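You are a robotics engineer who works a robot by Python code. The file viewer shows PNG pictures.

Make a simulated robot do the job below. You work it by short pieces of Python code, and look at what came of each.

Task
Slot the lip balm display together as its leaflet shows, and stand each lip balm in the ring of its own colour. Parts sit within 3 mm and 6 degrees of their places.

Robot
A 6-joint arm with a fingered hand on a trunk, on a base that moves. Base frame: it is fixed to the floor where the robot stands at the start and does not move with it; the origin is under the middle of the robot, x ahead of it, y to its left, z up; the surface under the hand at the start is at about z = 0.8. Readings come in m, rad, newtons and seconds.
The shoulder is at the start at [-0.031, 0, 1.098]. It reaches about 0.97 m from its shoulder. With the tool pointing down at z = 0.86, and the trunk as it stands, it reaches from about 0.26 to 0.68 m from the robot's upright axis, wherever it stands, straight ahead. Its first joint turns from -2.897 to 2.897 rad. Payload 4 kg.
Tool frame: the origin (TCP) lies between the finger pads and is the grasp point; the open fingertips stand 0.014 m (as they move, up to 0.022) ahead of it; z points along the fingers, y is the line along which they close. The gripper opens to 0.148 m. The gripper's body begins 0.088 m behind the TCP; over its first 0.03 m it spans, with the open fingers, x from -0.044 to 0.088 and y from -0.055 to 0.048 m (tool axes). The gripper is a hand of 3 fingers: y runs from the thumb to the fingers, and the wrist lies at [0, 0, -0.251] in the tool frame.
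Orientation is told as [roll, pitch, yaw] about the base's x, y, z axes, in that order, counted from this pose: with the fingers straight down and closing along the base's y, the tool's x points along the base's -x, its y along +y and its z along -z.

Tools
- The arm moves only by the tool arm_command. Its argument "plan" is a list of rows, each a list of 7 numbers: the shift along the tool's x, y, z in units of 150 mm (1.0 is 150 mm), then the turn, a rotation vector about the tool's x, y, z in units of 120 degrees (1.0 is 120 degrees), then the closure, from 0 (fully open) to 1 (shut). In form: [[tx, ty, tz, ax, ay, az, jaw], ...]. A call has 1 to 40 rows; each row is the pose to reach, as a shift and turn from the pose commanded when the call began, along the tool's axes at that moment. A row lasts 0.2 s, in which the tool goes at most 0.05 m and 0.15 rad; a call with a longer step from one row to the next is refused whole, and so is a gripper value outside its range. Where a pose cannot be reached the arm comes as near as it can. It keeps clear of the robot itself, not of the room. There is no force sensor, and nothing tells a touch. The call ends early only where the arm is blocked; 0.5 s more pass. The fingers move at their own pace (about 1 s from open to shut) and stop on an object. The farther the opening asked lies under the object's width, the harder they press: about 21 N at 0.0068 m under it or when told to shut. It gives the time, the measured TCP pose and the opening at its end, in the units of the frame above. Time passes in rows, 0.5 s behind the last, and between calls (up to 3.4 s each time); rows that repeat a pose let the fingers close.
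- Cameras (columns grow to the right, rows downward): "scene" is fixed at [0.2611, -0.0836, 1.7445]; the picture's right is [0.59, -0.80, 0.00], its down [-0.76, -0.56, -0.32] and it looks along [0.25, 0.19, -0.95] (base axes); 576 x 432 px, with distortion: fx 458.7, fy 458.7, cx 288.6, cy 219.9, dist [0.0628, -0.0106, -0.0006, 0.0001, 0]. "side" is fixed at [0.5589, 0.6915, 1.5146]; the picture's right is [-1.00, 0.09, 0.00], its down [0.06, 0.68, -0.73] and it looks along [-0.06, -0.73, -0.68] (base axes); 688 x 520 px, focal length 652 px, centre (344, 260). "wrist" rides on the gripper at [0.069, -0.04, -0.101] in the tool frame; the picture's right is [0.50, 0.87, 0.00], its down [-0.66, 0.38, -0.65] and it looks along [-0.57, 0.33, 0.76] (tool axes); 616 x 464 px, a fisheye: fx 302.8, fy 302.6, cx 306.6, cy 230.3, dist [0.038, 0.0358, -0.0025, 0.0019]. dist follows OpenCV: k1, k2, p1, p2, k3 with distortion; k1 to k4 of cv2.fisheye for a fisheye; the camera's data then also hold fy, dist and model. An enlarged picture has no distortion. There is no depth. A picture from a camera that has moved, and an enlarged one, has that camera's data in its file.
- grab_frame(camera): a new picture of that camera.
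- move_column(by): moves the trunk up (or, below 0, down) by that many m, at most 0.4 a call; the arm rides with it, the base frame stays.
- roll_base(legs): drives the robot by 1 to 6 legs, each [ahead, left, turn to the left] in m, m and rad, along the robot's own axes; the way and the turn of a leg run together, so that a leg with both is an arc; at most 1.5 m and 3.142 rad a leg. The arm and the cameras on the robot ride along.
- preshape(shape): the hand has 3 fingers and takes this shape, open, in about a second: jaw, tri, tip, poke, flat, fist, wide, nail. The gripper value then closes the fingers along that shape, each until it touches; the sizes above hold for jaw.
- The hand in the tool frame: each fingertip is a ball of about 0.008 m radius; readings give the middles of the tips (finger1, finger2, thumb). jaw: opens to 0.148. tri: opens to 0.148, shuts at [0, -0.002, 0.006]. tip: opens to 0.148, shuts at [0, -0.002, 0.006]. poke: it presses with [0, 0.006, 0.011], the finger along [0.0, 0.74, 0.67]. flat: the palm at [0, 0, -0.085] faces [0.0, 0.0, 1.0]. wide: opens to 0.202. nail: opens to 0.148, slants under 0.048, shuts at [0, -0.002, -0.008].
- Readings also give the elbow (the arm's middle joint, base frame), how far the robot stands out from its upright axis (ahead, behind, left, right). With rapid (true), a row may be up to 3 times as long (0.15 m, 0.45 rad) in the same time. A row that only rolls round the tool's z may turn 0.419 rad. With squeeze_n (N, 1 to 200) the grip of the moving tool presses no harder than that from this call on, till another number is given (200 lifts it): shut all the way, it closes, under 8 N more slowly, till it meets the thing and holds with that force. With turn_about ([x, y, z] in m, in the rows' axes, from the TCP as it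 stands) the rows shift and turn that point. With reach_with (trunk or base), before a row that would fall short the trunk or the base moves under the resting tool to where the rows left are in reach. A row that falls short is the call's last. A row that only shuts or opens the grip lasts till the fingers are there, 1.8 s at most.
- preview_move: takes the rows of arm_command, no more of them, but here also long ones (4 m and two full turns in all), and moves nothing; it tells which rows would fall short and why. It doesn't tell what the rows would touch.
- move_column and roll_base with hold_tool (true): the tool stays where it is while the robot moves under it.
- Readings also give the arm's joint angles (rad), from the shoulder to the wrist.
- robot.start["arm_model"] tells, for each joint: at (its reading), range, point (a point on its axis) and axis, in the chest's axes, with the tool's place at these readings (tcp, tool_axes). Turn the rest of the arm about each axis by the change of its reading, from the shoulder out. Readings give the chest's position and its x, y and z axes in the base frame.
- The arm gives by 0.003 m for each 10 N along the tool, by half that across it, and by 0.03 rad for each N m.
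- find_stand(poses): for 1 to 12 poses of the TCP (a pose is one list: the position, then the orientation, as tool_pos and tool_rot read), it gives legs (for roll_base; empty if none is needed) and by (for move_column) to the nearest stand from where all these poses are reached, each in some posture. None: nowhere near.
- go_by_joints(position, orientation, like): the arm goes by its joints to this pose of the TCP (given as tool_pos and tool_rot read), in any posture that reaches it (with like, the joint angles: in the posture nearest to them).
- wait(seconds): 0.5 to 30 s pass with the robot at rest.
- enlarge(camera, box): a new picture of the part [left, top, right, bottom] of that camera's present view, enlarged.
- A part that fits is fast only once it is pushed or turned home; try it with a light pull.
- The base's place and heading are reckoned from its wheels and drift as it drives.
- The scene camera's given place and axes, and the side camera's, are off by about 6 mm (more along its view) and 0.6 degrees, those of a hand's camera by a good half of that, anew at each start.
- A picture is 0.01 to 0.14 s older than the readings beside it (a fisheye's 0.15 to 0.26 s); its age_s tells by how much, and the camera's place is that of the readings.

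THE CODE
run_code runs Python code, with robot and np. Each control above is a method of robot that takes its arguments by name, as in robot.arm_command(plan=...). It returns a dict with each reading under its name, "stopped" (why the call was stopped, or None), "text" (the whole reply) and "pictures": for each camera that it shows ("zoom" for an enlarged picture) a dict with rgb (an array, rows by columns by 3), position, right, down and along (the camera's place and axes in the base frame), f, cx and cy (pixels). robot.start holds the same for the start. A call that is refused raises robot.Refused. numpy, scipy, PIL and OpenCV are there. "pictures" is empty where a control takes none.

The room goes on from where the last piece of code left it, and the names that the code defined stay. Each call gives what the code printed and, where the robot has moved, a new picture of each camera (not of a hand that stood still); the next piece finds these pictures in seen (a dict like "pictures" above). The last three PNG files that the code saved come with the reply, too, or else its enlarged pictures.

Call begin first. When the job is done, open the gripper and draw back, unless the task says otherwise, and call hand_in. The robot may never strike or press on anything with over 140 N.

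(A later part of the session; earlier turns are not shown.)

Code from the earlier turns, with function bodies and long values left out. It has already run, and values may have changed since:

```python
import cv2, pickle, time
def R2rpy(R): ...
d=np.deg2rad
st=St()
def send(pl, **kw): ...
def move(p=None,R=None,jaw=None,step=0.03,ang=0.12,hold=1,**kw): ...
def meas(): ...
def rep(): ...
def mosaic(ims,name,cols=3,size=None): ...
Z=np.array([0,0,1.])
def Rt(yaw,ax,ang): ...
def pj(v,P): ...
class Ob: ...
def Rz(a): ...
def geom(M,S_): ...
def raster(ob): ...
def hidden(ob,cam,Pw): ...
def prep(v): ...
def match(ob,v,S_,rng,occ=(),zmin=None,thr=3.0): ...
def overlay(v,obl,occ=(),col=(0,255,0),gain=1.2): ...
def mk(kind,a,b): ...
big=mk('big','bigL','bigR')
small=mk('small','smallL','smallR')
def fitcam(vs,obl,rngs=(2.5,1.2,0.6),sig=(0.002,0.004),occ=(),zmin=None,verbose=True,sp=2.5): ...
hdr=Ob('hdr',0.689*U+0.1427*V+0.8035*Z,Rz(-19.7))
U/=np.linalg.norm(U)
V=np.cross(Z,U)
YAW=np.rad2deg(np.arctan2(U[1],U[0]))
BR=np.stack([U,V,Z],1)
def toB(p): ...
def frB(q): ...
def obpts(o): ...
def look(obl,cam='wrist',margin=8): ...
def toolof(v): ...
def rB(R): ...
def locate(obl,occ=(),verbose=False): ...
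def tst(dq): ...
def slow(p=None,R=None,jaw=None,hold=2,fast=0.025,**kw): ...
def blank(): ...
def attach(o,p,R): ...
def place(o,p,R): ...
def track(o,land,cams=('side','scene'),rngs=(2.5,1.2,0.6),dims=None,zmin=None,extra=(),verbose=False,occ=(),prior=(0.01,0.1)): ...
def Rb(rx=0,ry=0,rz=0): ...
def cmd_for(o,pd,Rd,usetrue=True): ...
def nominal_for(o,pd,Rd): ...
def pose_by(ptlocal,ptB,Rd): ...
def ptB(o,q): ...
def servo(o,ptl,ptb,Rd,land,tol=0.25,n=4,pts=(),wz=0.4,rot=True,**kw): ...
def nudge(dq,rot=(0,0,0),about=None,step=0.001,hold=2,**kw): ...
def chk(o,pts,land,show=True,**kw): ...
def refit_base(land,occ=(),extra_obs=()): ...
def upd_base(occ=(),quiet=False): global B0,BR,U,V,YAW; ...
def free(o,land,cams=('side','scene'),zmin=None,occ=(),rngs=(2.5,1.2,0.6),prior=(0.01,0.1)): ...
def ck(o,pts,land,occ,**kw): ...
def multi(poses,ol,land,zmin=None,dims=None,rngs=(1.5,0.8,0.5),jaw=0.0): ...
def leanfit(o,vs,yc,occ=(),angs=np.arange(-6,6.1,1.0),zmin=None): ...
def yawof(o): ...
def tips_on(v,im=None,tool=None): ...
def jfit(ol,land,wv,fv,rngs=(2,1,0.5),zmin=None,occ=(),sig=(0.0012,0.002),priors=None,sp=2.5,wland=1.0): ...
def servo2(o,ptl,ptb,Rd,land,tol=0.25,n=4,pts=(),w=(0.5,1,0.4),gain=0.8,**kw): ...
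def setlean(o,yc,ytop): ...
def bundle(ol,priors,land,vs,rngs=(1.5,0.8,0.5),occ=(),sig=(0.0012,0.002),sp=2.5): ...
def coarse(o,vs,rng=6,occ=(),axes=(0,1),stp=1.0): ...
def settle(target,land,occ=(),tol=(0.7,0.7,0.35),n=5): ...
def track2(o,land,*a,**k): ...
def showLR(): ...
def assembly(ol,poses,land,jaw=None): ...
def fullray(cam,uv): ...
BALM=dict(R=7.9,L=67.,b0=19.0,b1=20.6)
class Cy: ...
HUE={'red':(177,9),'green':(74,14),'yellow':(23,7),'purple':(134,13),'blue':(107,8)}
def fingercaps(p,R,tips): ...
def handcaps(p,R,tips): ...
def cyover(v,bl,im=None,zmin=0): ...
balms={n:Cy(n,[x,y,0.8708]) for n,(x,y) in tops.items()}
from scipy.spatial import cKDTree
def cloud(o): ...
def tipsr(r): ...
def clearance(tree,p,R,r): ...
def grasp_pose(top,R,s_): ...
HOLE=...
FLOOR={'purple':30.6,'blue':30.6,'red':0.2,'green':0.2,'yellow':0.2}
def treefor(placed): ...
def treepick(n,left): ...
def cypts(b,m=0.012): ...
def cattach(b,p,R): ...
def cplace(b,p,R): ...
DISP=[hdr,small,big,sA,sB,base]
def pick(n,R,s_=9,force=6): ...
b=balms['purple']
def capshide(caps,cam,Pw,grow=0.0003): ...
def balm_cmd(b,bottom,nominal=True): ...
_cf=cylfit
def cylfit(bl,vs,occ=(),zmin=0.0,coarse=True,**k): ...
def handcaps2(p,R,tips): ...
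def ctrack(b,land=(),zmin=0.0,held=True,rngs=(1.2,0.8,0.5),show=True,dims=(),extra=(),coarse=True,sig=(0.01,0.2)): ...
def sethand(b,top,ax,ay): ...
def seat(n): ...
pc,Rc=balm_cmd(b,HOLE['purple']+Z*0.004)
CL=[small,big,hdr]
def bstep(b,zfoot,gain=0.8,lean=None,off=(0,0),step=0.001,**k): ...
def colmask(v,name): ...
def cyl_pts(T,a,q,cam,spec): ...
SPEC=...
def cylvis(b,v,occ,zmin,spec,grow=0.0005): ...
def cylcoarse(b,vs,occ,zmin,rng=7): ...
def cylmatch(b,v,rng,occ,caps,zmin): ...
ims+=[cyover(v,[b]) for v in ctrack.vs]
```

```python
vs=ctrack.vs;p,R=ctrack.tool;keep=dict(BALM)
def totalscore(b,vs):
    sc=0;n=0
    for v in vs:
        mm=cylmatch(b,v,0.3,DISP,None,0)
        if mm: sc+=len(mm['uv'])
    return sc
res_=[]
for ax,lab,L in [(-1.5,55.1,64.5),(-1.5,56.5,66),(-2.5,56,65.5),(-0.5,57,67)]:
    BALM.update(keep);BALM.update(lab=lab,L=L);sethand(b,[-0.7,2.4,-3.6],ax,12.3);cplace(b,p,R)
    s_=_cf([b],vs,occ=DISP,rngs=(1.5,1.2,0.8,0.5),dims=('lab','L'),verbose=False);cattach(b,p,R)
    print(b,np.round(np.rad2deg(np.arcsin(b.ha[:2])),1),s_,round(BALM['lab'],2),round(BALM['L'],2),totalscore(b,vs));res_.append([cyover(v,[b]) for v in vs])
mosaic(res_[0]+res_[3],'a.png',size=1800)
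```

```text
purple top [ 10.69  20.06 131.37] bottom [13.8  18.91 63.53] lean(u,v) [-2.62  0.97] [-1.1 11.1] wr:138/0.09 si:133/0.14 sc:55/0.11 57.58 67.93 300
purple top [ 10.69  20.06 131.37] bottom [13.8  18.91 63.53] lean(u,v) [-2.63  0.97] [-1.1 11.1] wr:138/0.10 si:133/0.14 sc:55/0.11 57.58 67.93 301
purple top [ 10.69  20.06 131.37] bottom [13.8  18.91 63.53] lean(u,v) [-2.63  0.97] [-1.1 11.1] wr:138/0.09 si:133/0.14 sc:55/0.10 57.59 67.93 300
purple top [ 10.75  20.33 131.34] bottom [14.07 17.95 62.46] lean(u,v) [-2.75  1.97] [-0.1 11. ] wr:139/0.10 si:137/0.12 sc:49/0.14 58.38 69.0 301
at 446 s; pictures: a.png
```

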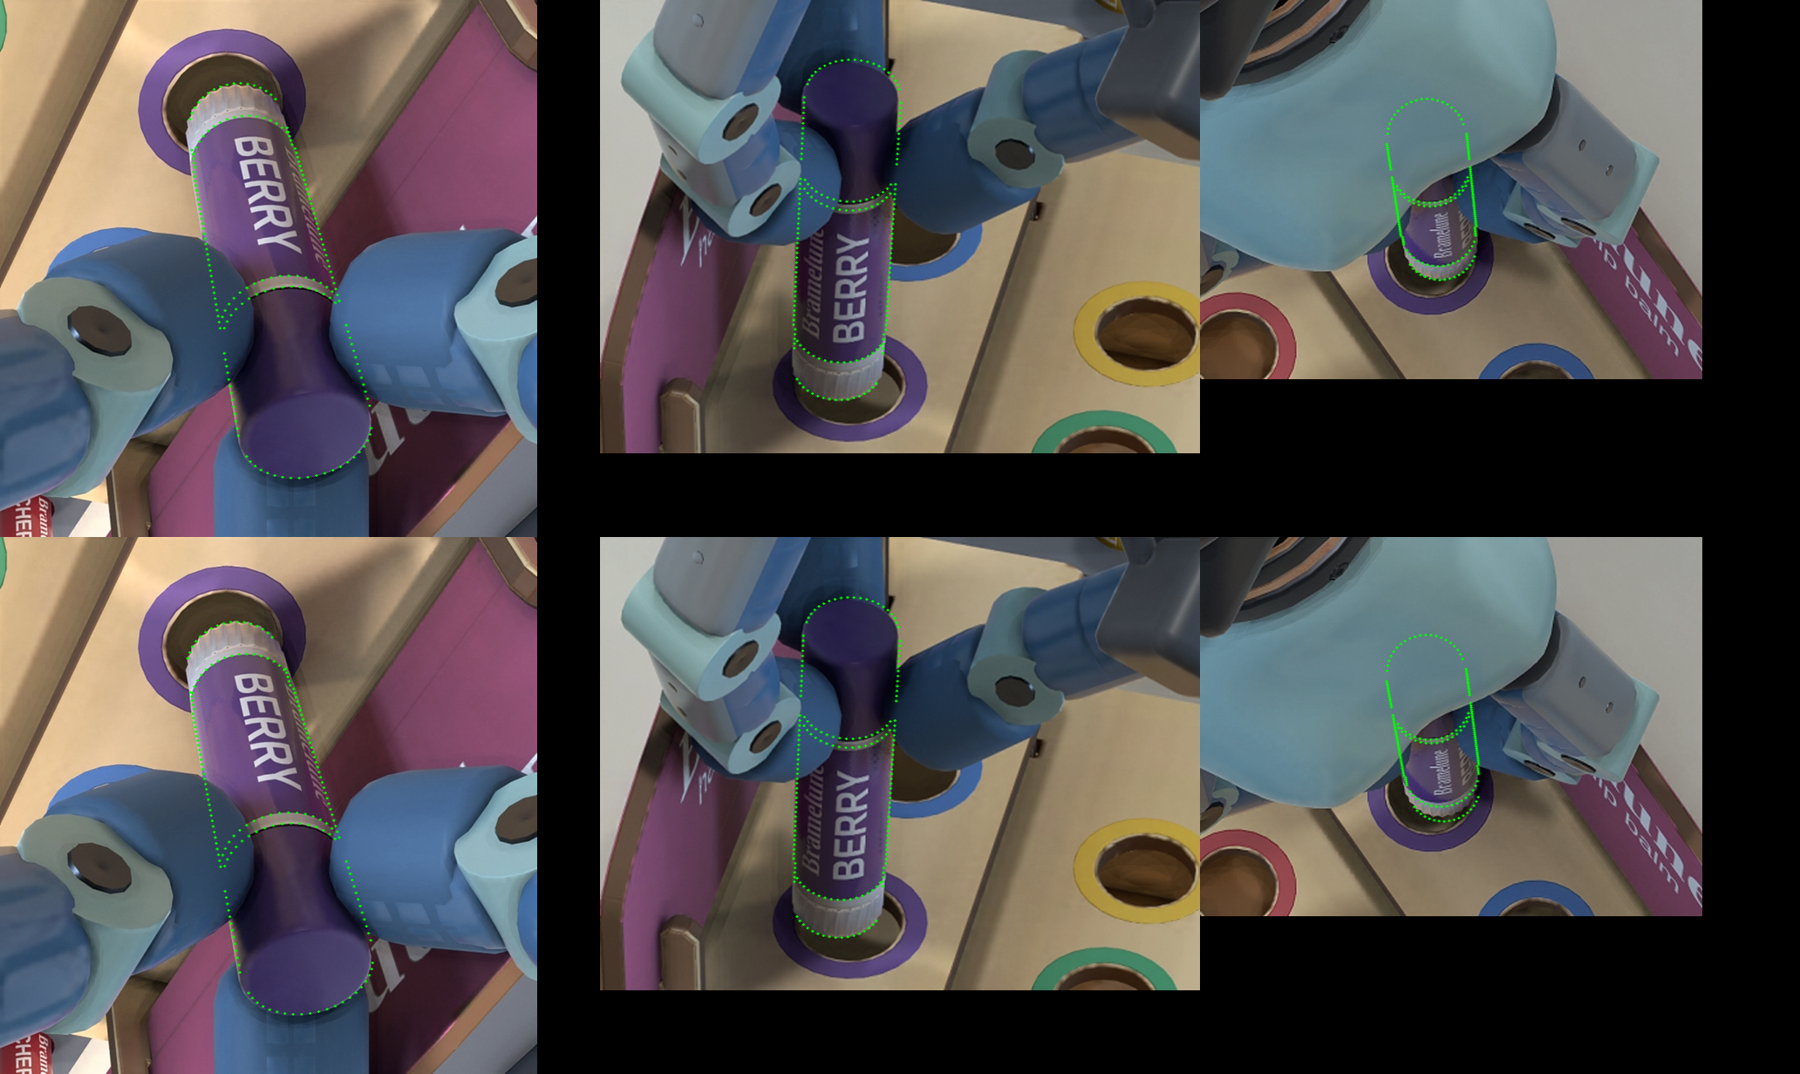

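```python
BALM.update(lab=57.5,L=67.6)
sethand(b,[0,2.4,-3.6],-1.1,11.1);cplace(b,p,R);_cf([b],vs,occ=DISP,rngs=(1.5,1,0.5));cattach(b,p,R)
for i in range(3):
    e,z_=bstep(b,63.0,coarse=False,rngs=(1.5,1,0.5))
    if np.abs(e).max()<0.5: break
e,z_=bstep(b,57.0,gain=0.6,coarse=False,rngs=(1.5,1,0.5))
```

```text
purple top [ 10.82  20.   131.25] bottom [13.75 18.91 63.73] lean(u,v) [-2.48  0.93] | wr:138/0.09 si:133/0.16 sc:55/0.11
  purple top [  9.37  20.1  129.19] bottom [12.1  18.16 61.67] lean(u,v) [-2.31  1.65] | hand [ 0.1  2.4 -3.8] [-0.5 11.5] | true-cmd [-0.4 -0.7  0.4] wr:140/0.08 si:138/0.09 sc:54/0.13
     at hole [ 0.6 -1.4] foot z 61.7
  purple top [  9.12  21.42 130.11] bottom [11.84 19.49 62.59] lean(u,v) [-2.31  1.63] | hand [ 0.   2.3 -3.8] [-0.5 11.5] | true-cmd [-0.2 -0.5  0. ] wr:140/0.09 si:138/0.09 sc:55/0.11
     at hole [ 0.34 -0.06] foot z 62.6
  purple top [  8.41  22.34 125.66] bottom [11.27 20.11 58.15] lean(u,v) [-2.42  1.89] | hand [ 0.3  2.3 -4.1] [-0.3 11.4] | true-cmd [-0.6  0.1  0.9] wr:129/0.09 si:123/0.09 sc:55/0.08
     at hole [-0.26  0.58] foot z 58.2
at 450 s; pictures: scene, wrist, side, a.png
```

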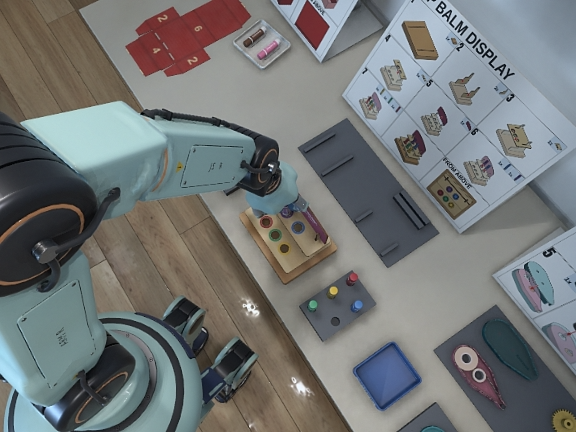

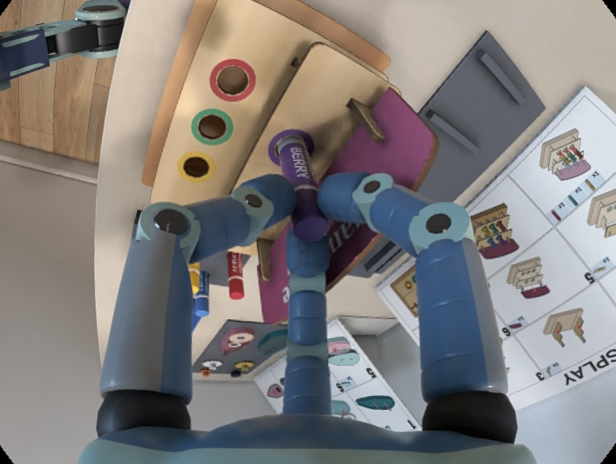

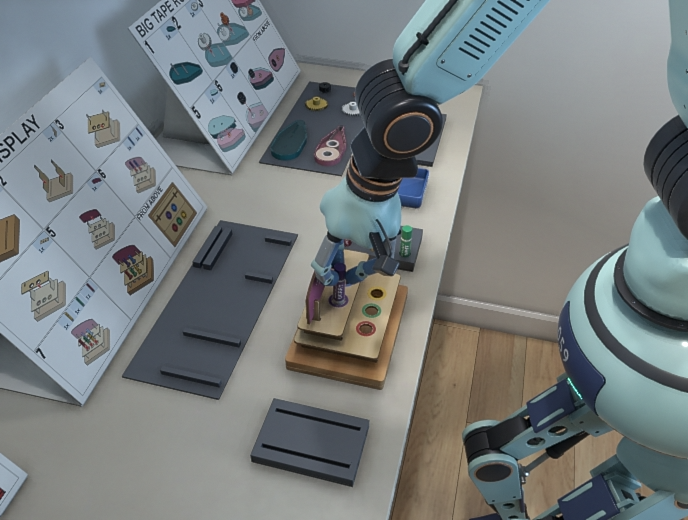

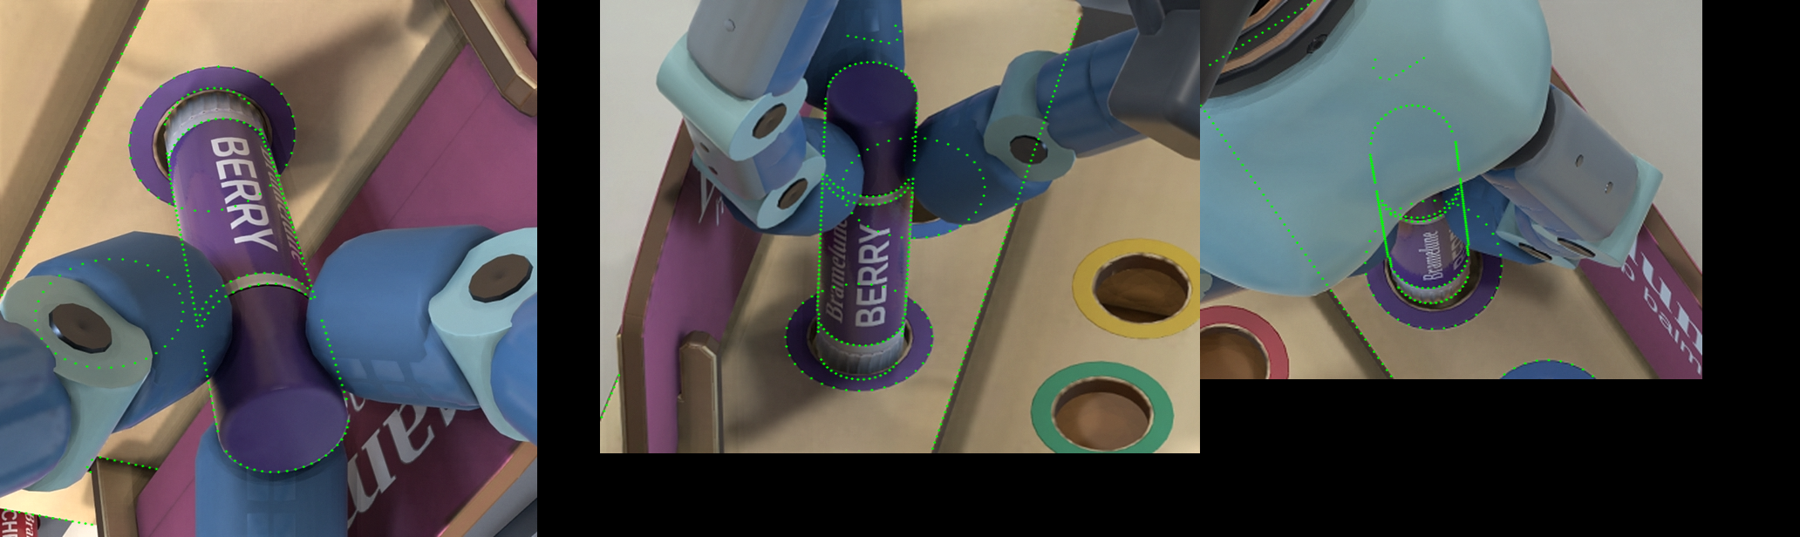

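```python
th=cKDTree(cloud(hdr))
for zf in (50,42,36,32):
    e,z_=bstep(b,zf,gain=0.7,lean=(-2.7,0),off=(-0.5,0),coarse=False,rngs=(1.5,1,0.5),step=0.0012)
    print('   header gap %.1f, opened %.1f'%(clearance(th,*ctrack.tool,15),clearance(th,*ctrack.tool,19)),'hand tilt',np.round(np.rad2deg(R2rpy(st.R))[:2],1))
    if abs(z_-zf)>2.5: break
```

```text
purple top [  8.68  19.6  114.75] bottom [12.48 18.66 47.26] lean(u,v) [-3.22  0.8 ] | hand [-0.9  3.  -2.8] [-0.2 11.1] | true-cmd [-0.9  0.5 -0.8] wr:107/0.10 si:103/0.09 sc:20/0.11
     at hole [ 0.33 -0.74] foot z 47.3
   header gap 5.8, opened 4.1 hand tilt [13.8 -0.8]
at 452 s; pictures: scene, wrist, side, a.png
```

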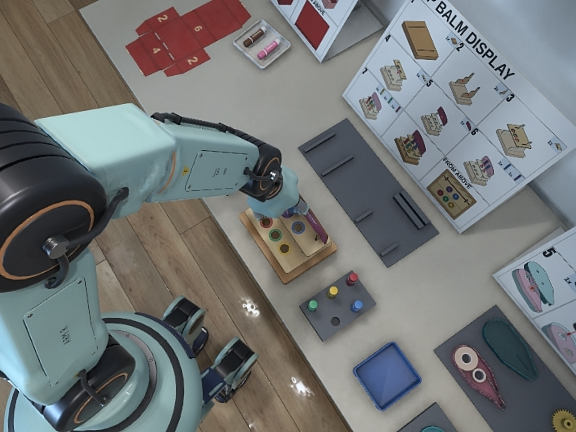

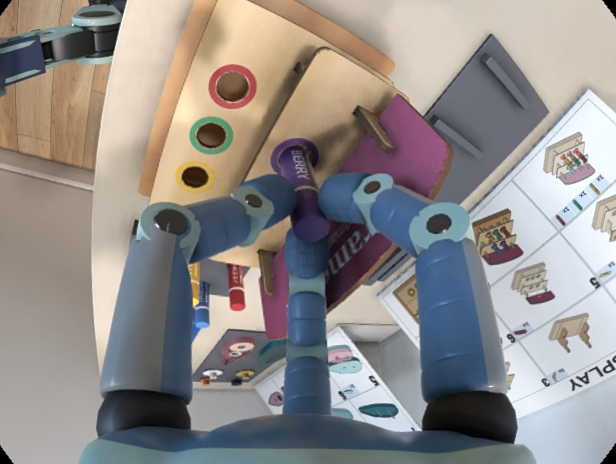

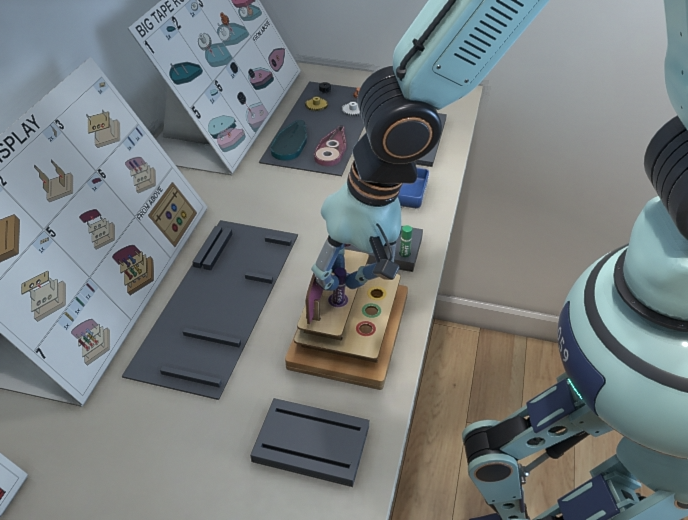

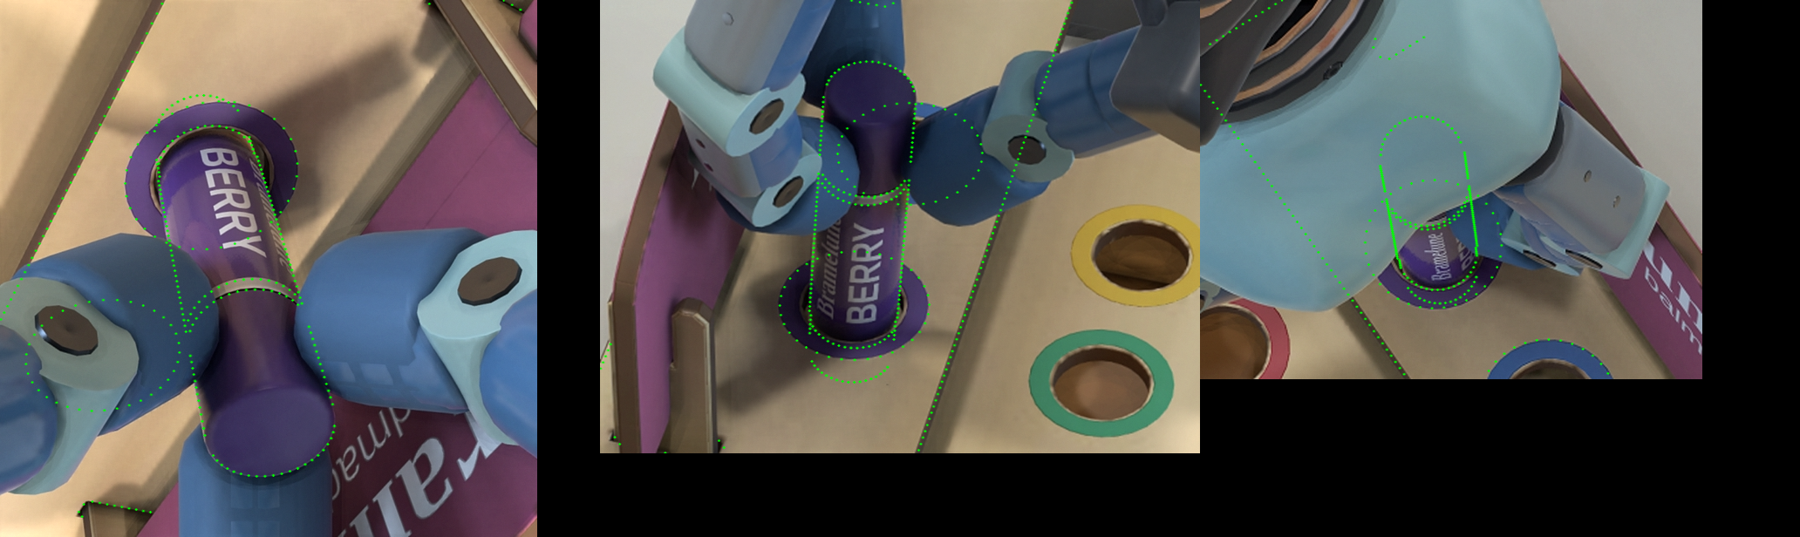

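```python
def rigid(b,show=True):
    cplace(b,*meas());vo=look([cypts(b)]);vs=look(CL[:2]);fitcam(vo+vs,CL,occ=[x for x in DISP if x not in CL],verbose=False)
    p,R=toolof(vo[0]);cplace(b,p,R);ctrack.tool=(p,R)
    if show: mosaic([cyover(v,[b],overlay(v,[hdr],[])) for v in vo+look([cypts(b)],'side',4)+look([cypts(b)],'scene',4)],'a.png',size=1600)
def hole_err(b):
    h=toB(HOLE[b.name]);foot=toB(b.bottom());a=b.a@BR;at=foot+a*max(0,(h[2]-2-foot[2])/a[2]);return at[:2]-h[:2],foot[2],at
def rstep(b,zfoot,gain=0.7,lean=(0,0),off=(0,0),step=0.0012,tree=None):
    e,fz,at=hole_err(b);e=e-np.array(off);t=b.tilt();rot=((t[1]-lean[1])*gain,-(t[0]-lean[0])*gain,0)
    # allow for the axis' drift at the hole's height while going down
    a=b.a@BR;dr=a[:2]/a[2]*min(fz-zfoot,max(0,toB(HOLE[b.name])[2]-2-zfoot))
    nudge([-e[0]*gain-dr[0],-e[1]*gain-dr[1],zfoot-fz],rot=rot,about=frB(at),step=step);rigid(b)
    e,fz,at=hole_err(b);p,R=ctrack.tool
    print(' ',b,'at hole',np.round(e,2),'true-cmd',np.round(toB(p)-toB(st.p),1),'gap %.1f/%.1f'%(clearance(tree,p,R,15),clearance(tree,p,R,19)) if tree else '')
    return e,fz
sethand(b,[0.1,2.35,-3.9],-0.4,11.4);rigid(b);print(b)
for zf in (42,36,32): rstep(b,zf,lean=(-2.7,0),off=(-0.5,0),tree=th)
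```

```text
purple top [  7.75  20.63 115.65] bottom [11.17 19.88 48.14] lean(u,v) [-2.89  0.64]
  purple top [  8.44  19.77 110.21] bottom [11.65 19.83 42.69] lean(u,v) [-2.72 -0.05] at hole [-0.61  0.26] true-cmd [-0.9  0.5 -0.1] gap 4.6/3.5
  purple top [  9.29  18.24 104.17] bottom [12.4  18.25 36.64] lean(u,v) [-2.64 -0.01] at hole [-0.12 -1.3 ] true-cmd [-0.5 -0.9  0.5] gap 2.9/2.0
  purple top [ 8.88 20.07 98.89] bottom [12.1  20.07 31.37] lean(u,v) [-2.72 -0.  ] at hole [-0.71  0.52] true-cmd [-0.8  0.  -0.1] gap 2.7/1.8
at 457 s; pictures: scene, wrist, side, a.png
```

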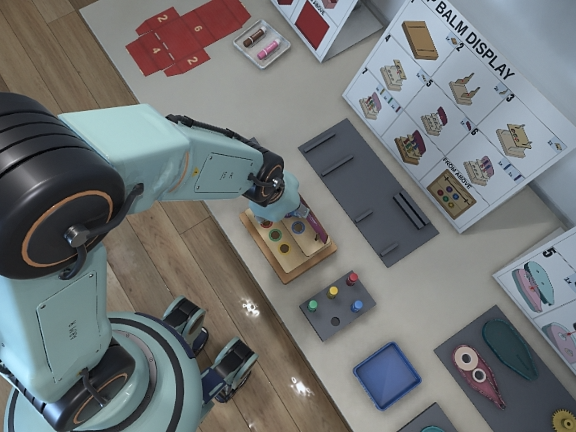

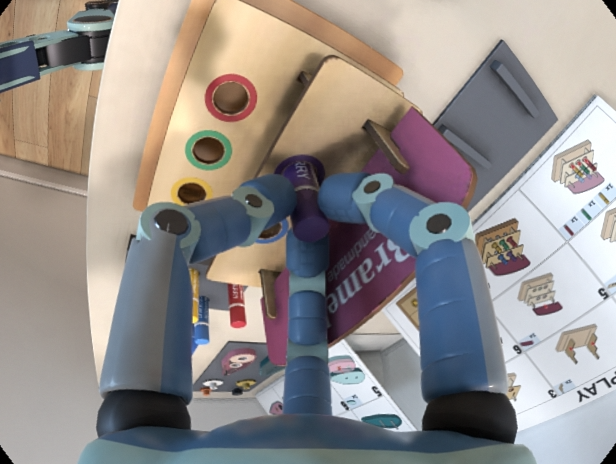

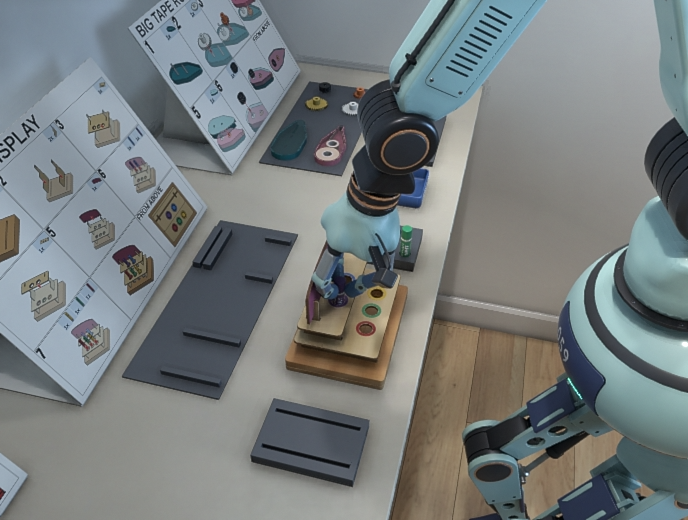

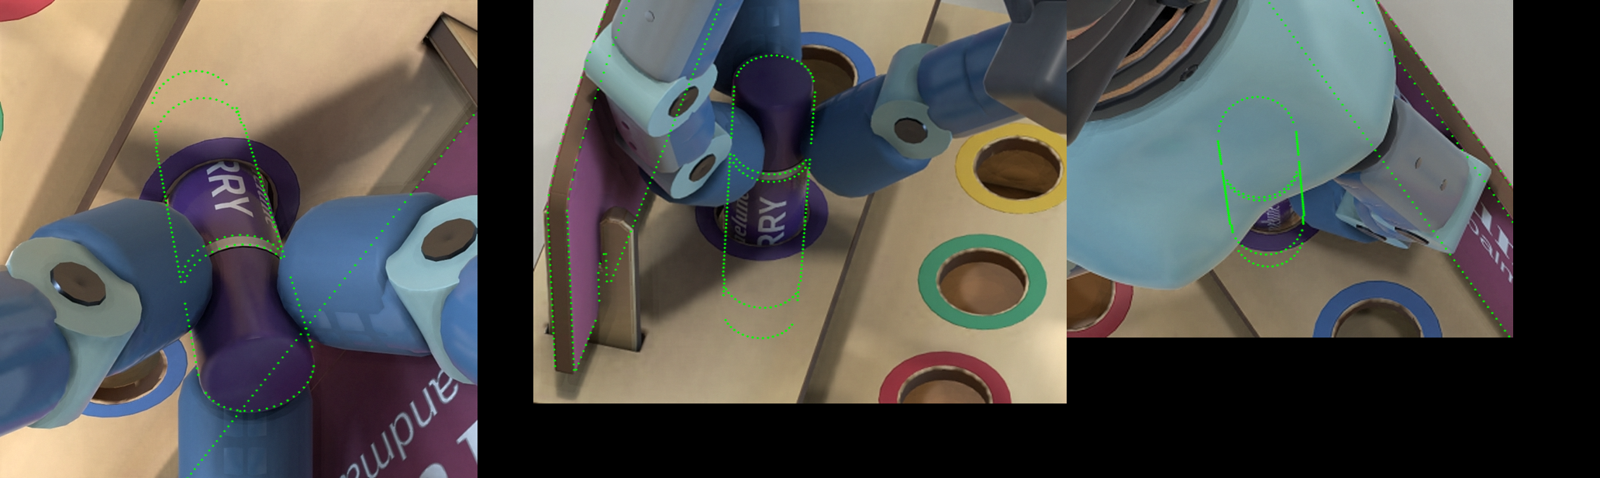

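```python
nudge([0,-0.3,-0.8])
send([(st.p,st.R,j) for j in (0.89,0.86,0.835,0.835,0.835)]);print(st.r['fingertips'])
move(st.p+Z*0.018,step=0.002,hold=0);move(st.p+Z*0.03-U*0.008,step=0.006,hold=0);slow(st.p+Z*0.02-U*0.01,jaw=0.74,hold=3)
def placed(n,show=True):
    b=balms[n];q_=toB(HOLE[n]);b.p=frB([q_[0],q_[1],FLOOR[n]+67.3]);b.a=Z.copy()
    ctrack(b,CL,held=False,coarse=False,rngs=(2,1.2,0.6),zmin=HOLE[n][2]+0.001,show=show);print('    at hole',np.round(hole_err(b)[0],2))
placed('purple')
```

```text
[[0.0161, 0.0101, 0.0066], [-0.0169, 0.0093, 0.0062], [0.0003, -0.0186, 0.0068]]
  purple top [11.79 19.32 98.54] bottom [12.17 20.85 30.96] lean(u,v) [-0.32 -1.3 ] | hand [ 0.   6.  66.4] [-1.7 13.7] | true-cmd [-0.5  0.1 -0.4] wr:108/0.09 si:108/0.07 sc:58/0.08
    at hole [0.51 0.67]
at 465 s; pictures: scene, wrist, side, a.png
```

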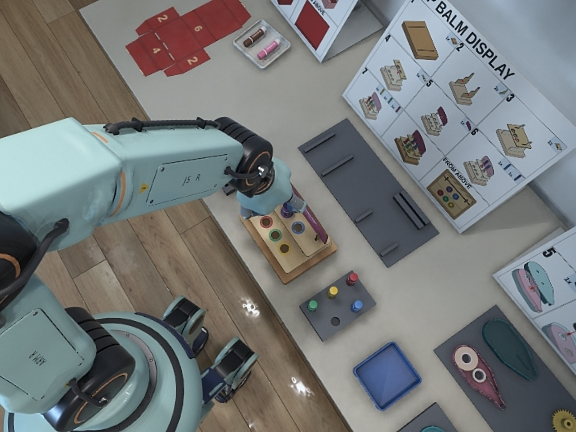

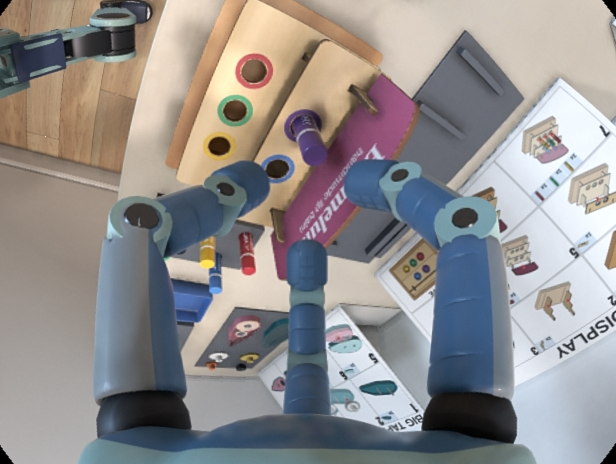

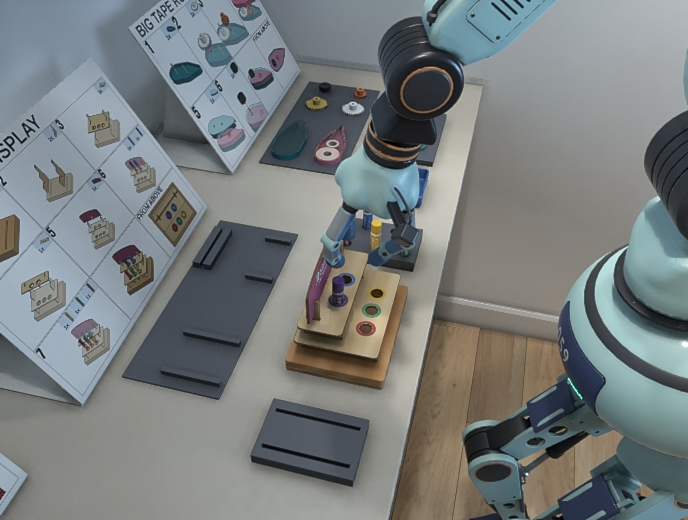

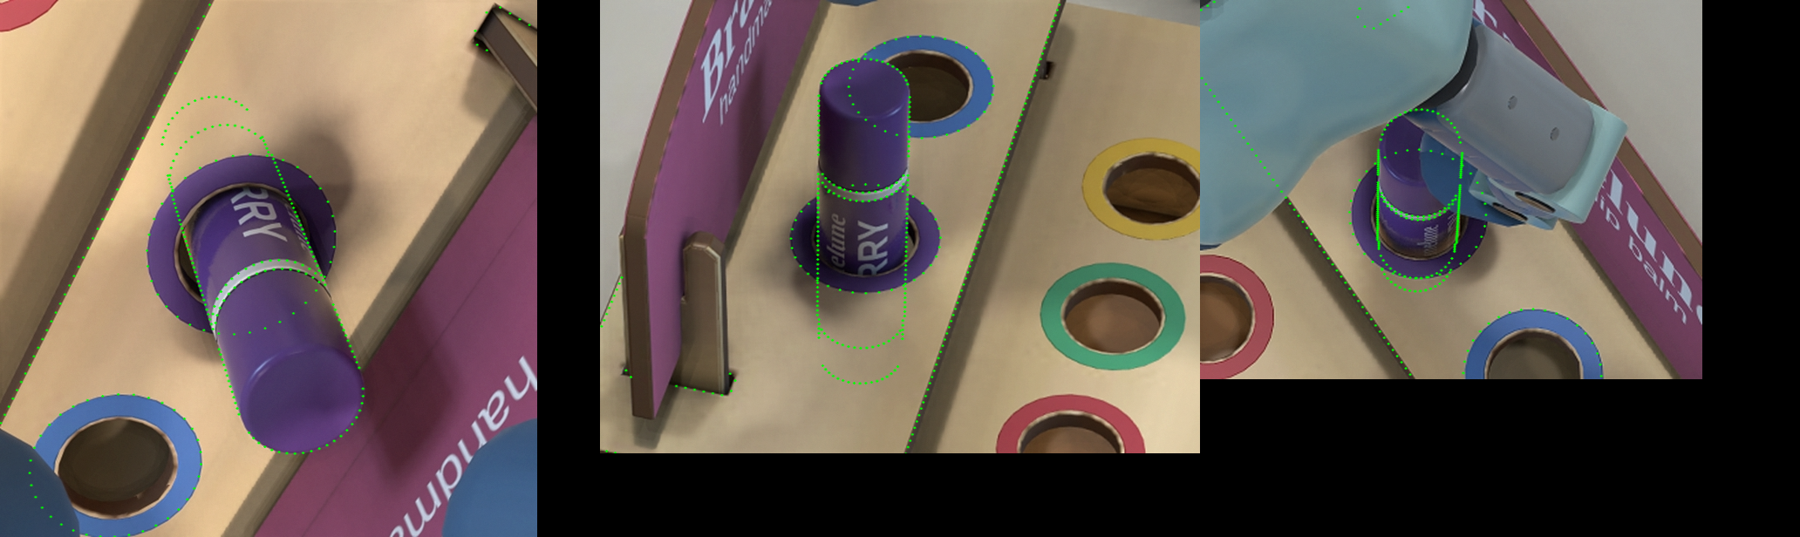

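```python
def pick(n,R,s_=9,force=6):
    b=balms[n];top=b.p.copy();pg,_=grasp_pose(top,R,s_)
    zs_=max(st.p[2],0.985)
    if st.p[2]<zs_-0.001: move([st.p[0],st.p[1],zs_],step=0.02,hold=0)
    move([pg[0],pg[1],zs_],R,jaw=0.74,step=0.025,hold=0)
    slow(pg+[0,0,0.02],hold=0);slow(pg)
    for i in range(3):
        b.p=top.copy();b.a=Z.copy()
        ctrack(b,held=False,zmin=0.826,show=False,rngs=(1.5,0.8),coarse=False);p,_=ctrack.tool;e=(p-grasp_pose(b.p,R,s_)[0])@BR*1e3
        if np.abs(e*[1,1,0.6]).max()<0.9: break
        nudge(-e*0.7)
    send([(st.p,st.R,j) for j in (0.8,0.84,0.88,0.92,0.95,0.95,0.95)],squeeze_n=force);print(st.r['fingertips'],st.r['finger_gap'])
    ctrack(b,held=False,zmin=0.826,coarse=False,rngs=(1.5,1,0.5),show=False)
    move(st.p+[0,0,0.022],step=0.002,hold=0);slow(st.p+[0,0,0.008])
    ctrack(b)
b=balms['blue']
pick('blue',Rt(YAW-90,V,-24))
pc,Rc=balm_cmd(b,HOLE['blue']+Z*0.008)
move([st.p[0],st.p[1],pc[2]+0.035],step=0.012,hold=0)
move(pc+Z*0.035-U*0.02,Rc,step=0.012,hold=0);slow(pc);rep()
ctrack(b,CL);print(hole_err(b)[:2])
```

```text
blue top [  23.02 -208.26   52.36] bottom [  22.53 -208.23  -15.24] lean(u,v) [ 0.41 -0.03] | hand [-0.7  3.5 -1.9] [ 0.  24.3] | true-cmd [-0.   1.6  0.5] wr:122/0.16 si:97/0.14
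[[0.0116, 0.0071, 0.004], [-0.012, 0.0061, 0.0045], [-0.0001, -0.0171, 0.0048]] 0.0212
  blue top [  21.12 -207.29   52.65] bottom [  24.05 -207.87  -14.88] lean(u,v) [-2.48  0.49] | hand [ 0.3  2.  -3. ] [ 0.6 21.4] | true-cmd [-0.1  1.6  0.5] wr:75/0.07 si:73/0.22
  blue top [  19.85 -207.     80.83] bottom [  30.95 -207.22   14.14] lean(u,v) [-9.46  0.18] | hand [ 0.7  1.2 -3.4] [ 0.3 14.4] | true-cmd [-0.5  1.4 -1.4] wr:133/0.10 si:128/0.09
t 486.4 cmd [0.4954 0.059  0.9516] [  14.4135    0.2798 -109.5001] err mm [-1.   0.9 -0.3] deg [ 0.09 -0.12  0.12] gap 0.0202 chestz 1.1023
  blue top [ 10.68 -20.46 134.7 ] bottom [ 13.1  -21.77  67.16] lean(u,v) [-2.05  1.11] | hand [ 0.8  0.8 -2.1] [ 1.5 12.5] | true-cmd [-0.8 -0.1 -0.3] wr:140/0.12 si:137/0.12 sc:15/0.07
(array([ 1.546 , -1.3172]), np.float64(67.16104394409861))
at 486 s; pictures: scene, wrist, side, a.png
```

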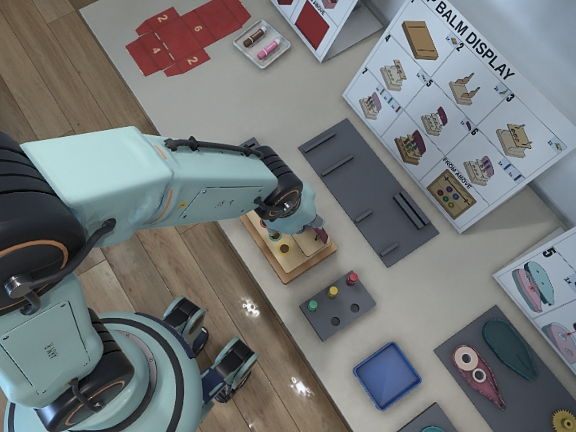

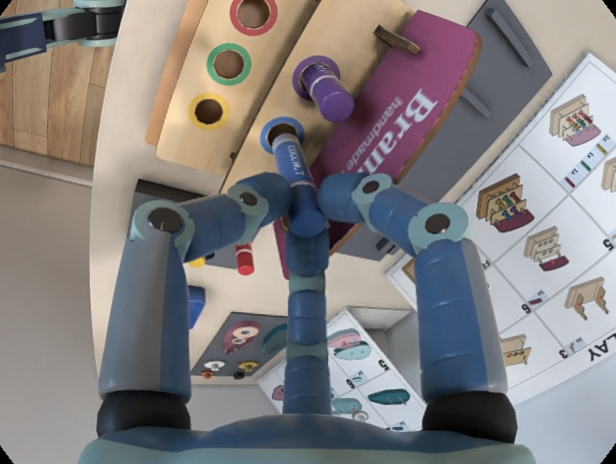

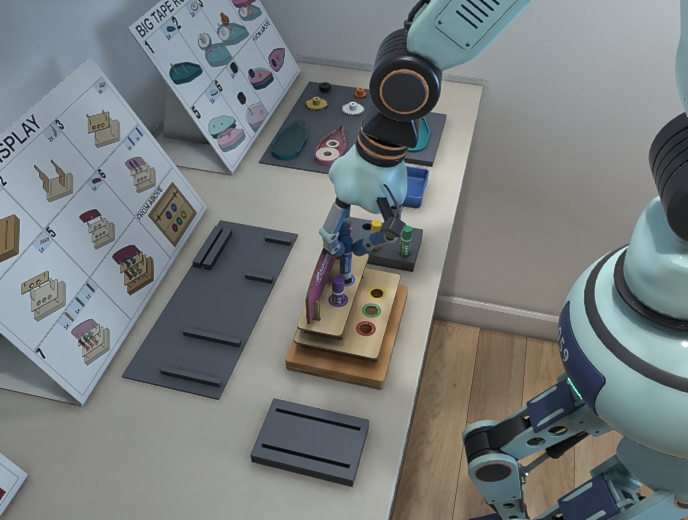

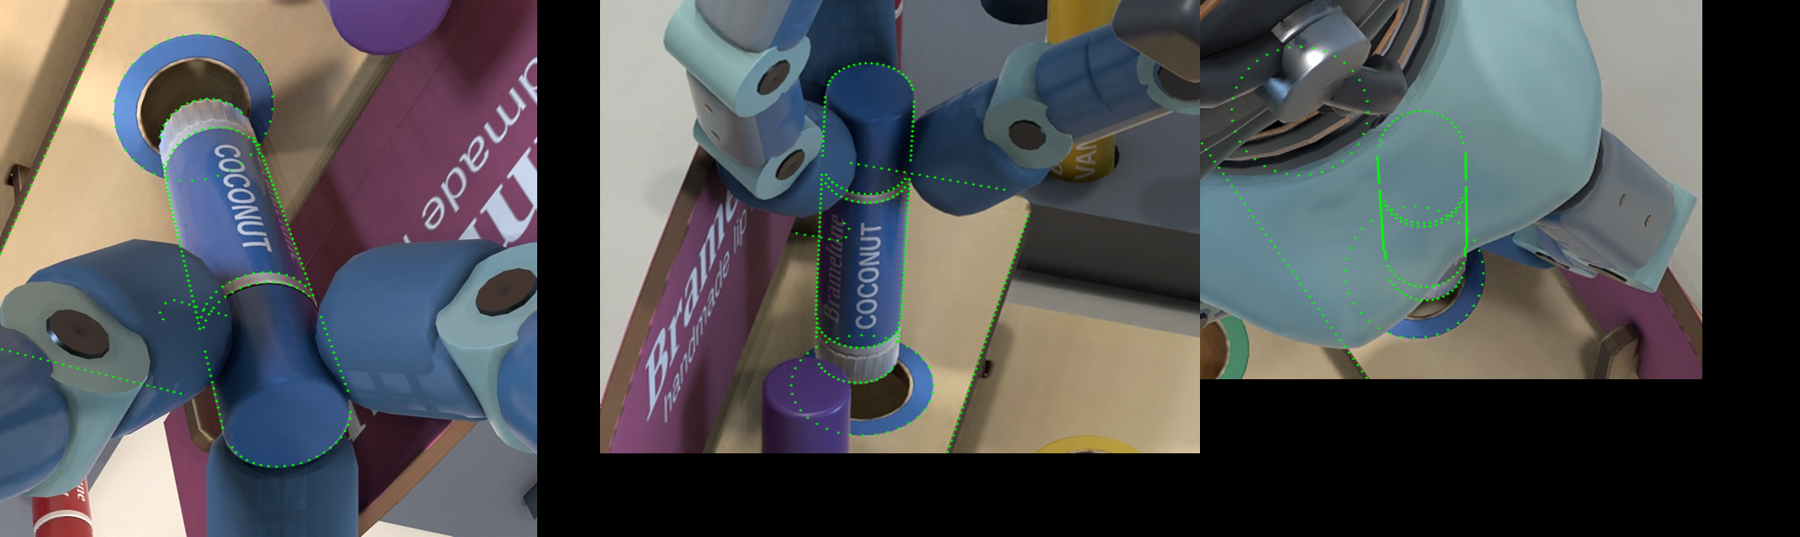

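```python
b=balms['blue']
for i in range(3):
    e,z_=bstep(b,63.0,coarse=False,rngs=(1.5,1,0.5))
    if np.abs(e).max()<0.5: break
```

```text
blue top [ 10.04 -19.98 131.13] bottom [ 13.09 -19.86  63.6 ] lean(u,v) [-2.58 -0.1 ] | hand [ 0.3  0.9 -2.2] [ 0.3 12.1] | true-cmd [-0.3 -0.2  0. ] wr:142/0.11 si:137/0.08 sc:12/0.08
     at hole [1.53 0.59] foot z 63.6
  blue top [  7.36 -19.75 129.84] bottom [ 10.86 -19.67  62.33] lean(u,v) [-2.97 -0.07] | hand [ 0.3  0.6 -2.3] [ 0.4 11.7] | true-cmd [-1.4  0.5 -0.6] wr:141/0.10 si:137/0.08 sc:13/0.04
     at hole [-0.7   0.78] foot z 62.3
  blue top [  8.36 -20.32 129.88] bottom [ 11.83 -20.28  62.37] lean(u,v) [-2.94 -0.03] | hand [ 0.3  0.6 -2.2] [ 0.4 11.7] | true-cmd [-1.   0.6 -1.2] wr:142/0.10 si:136/0.09 sc:13/0.04
     at hole [0.27 0.17] foot z 62.4
at 490 s; pictures: scene, wrist, side, a.png
```

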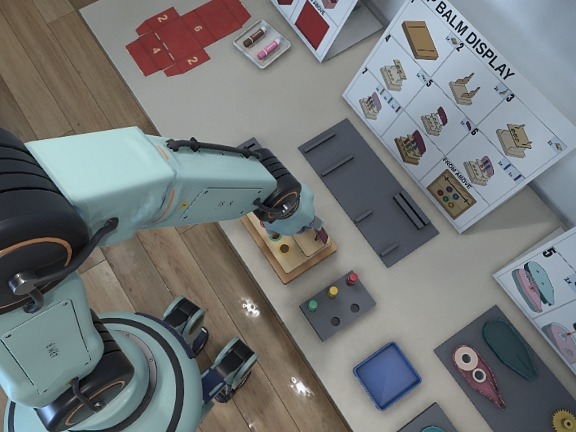

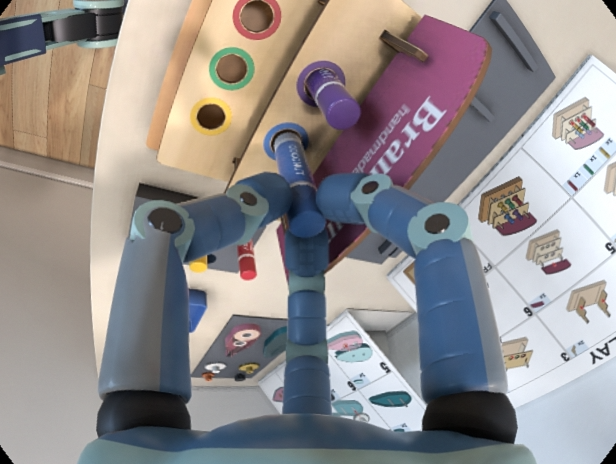

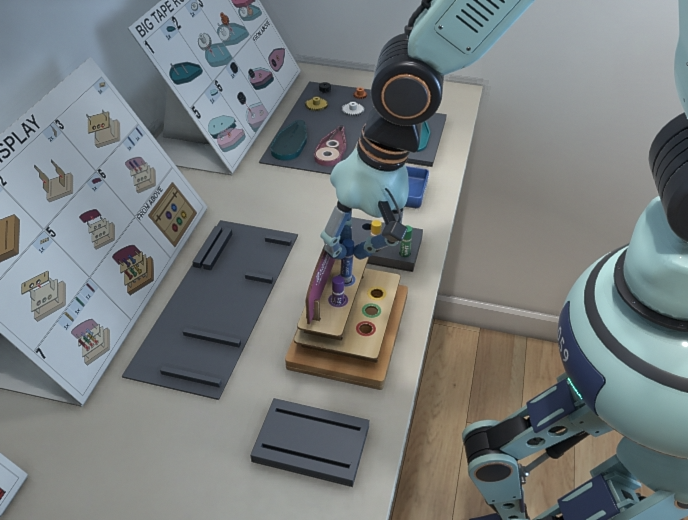

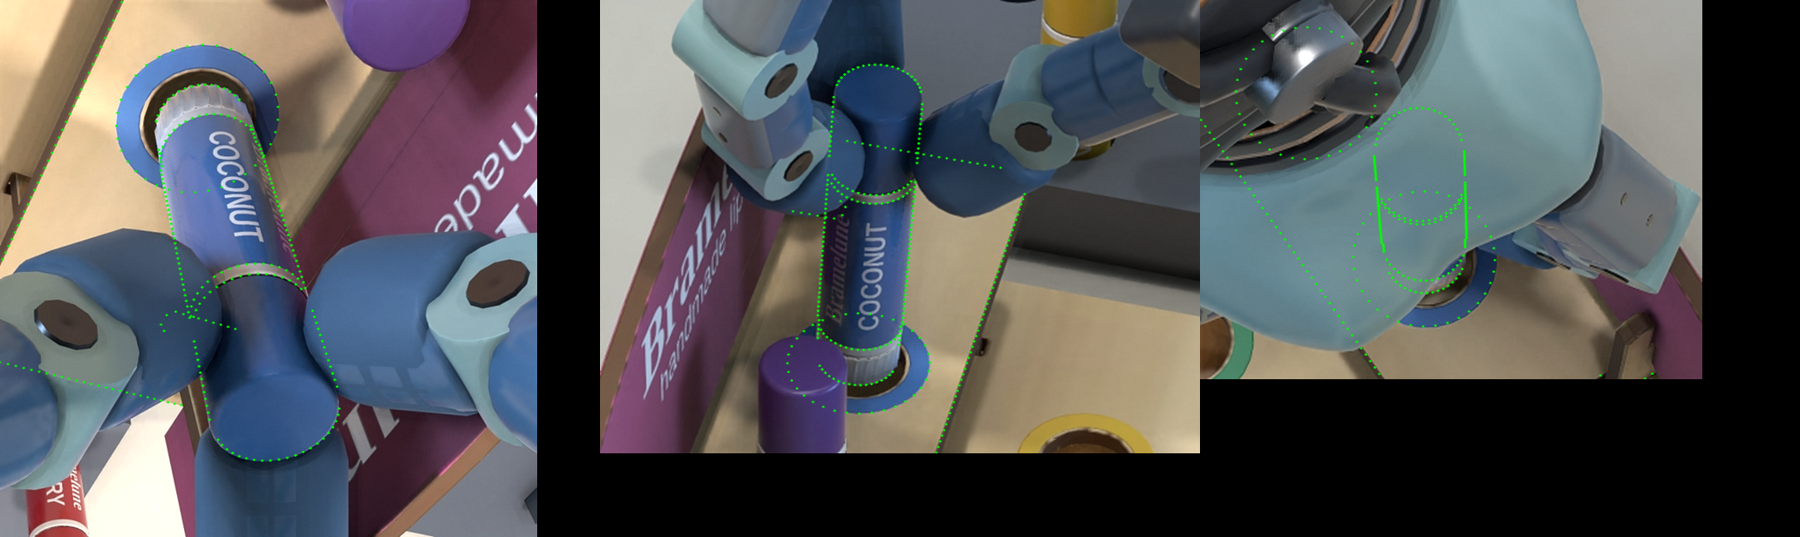

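```python
hp0,ha0=b.hp.copy(),b.ha.copy()
bstep(b,57.0,gain=0.6,coarse=False,rngs=(1.5,1,0.5))
```

```text
blue top [  7.85 -21.39 125.17] bottom [ 11.33 -21.21  57.66] lean(u,v) [-2.95 -0.16] | hand [-0.2  1.  -1.2] [ 0.2 11.7] | true-cmd [-2.   0.1  0.4] wr:141/0.12 si:121/0.12 sc:10/0.36
     at hole [-0.28 -0.77] foot z 57.7
at 491 s; pictures: scene, wrist, side, a.png
```

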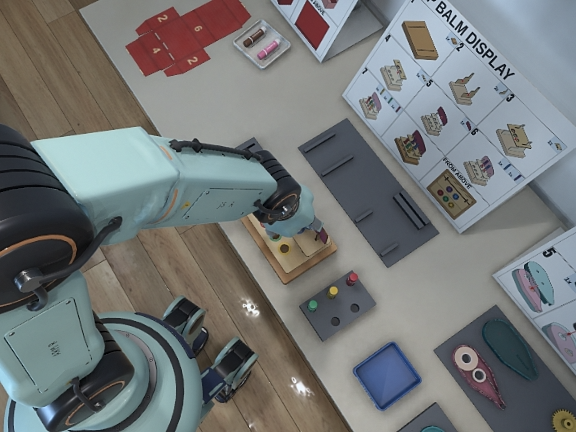

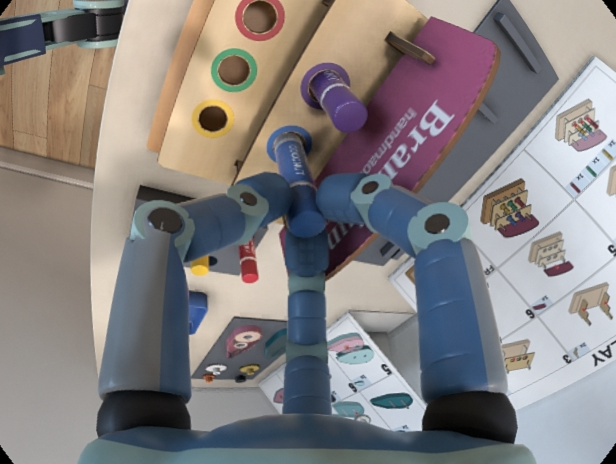

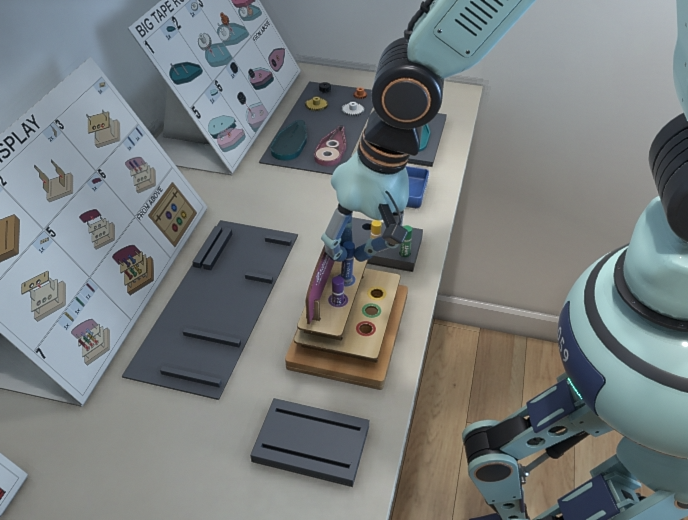

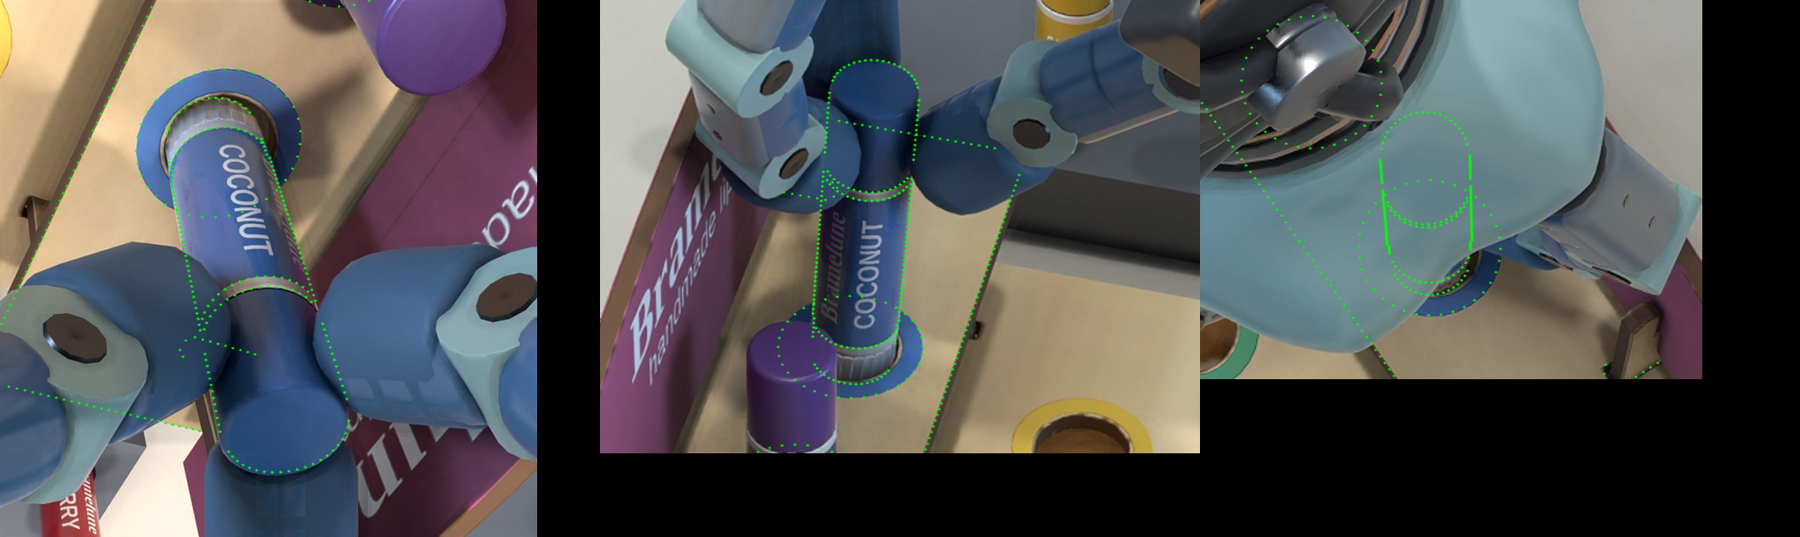

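```python
b.hp,b.ha=hp0.copy(),ha0.copy();rigid(b,show=False)
for zf in (50,42,36): rstep(b,zf,lean=(-2.7,0),off=(-0.5,0),tree=th)
```

```text
blue top [  9.44 -20.92 117.89] bottom [ 13.16 -20.88  50.39] lean(u,v) [-3.16 -0.03] at hole [ 1.14 -0.44] true-cmd [-0.6 -0.3  0.8] gap 2.9/1.1
  blue top [  7.7  -20.75 109.07] bottom [ 11.17 -21.28  41.57] lean(u,v) [-2.94  0.45] at hole [-1.28 -0.7 ] true-cmd [-2.  -0.4  0.3] gap 4.4/2.9
  blue top [  9.98 -20.23 104.19] bottom [ 12.6  -20.45  36.65] lean(u,v) [-2.22  0.18] at hole [0.18 0.07] true-cmd [-0.7 -0.1  1. ] gap 1.2/0.1
at 497 s; pictures: scene, wrist, side, a.png
```

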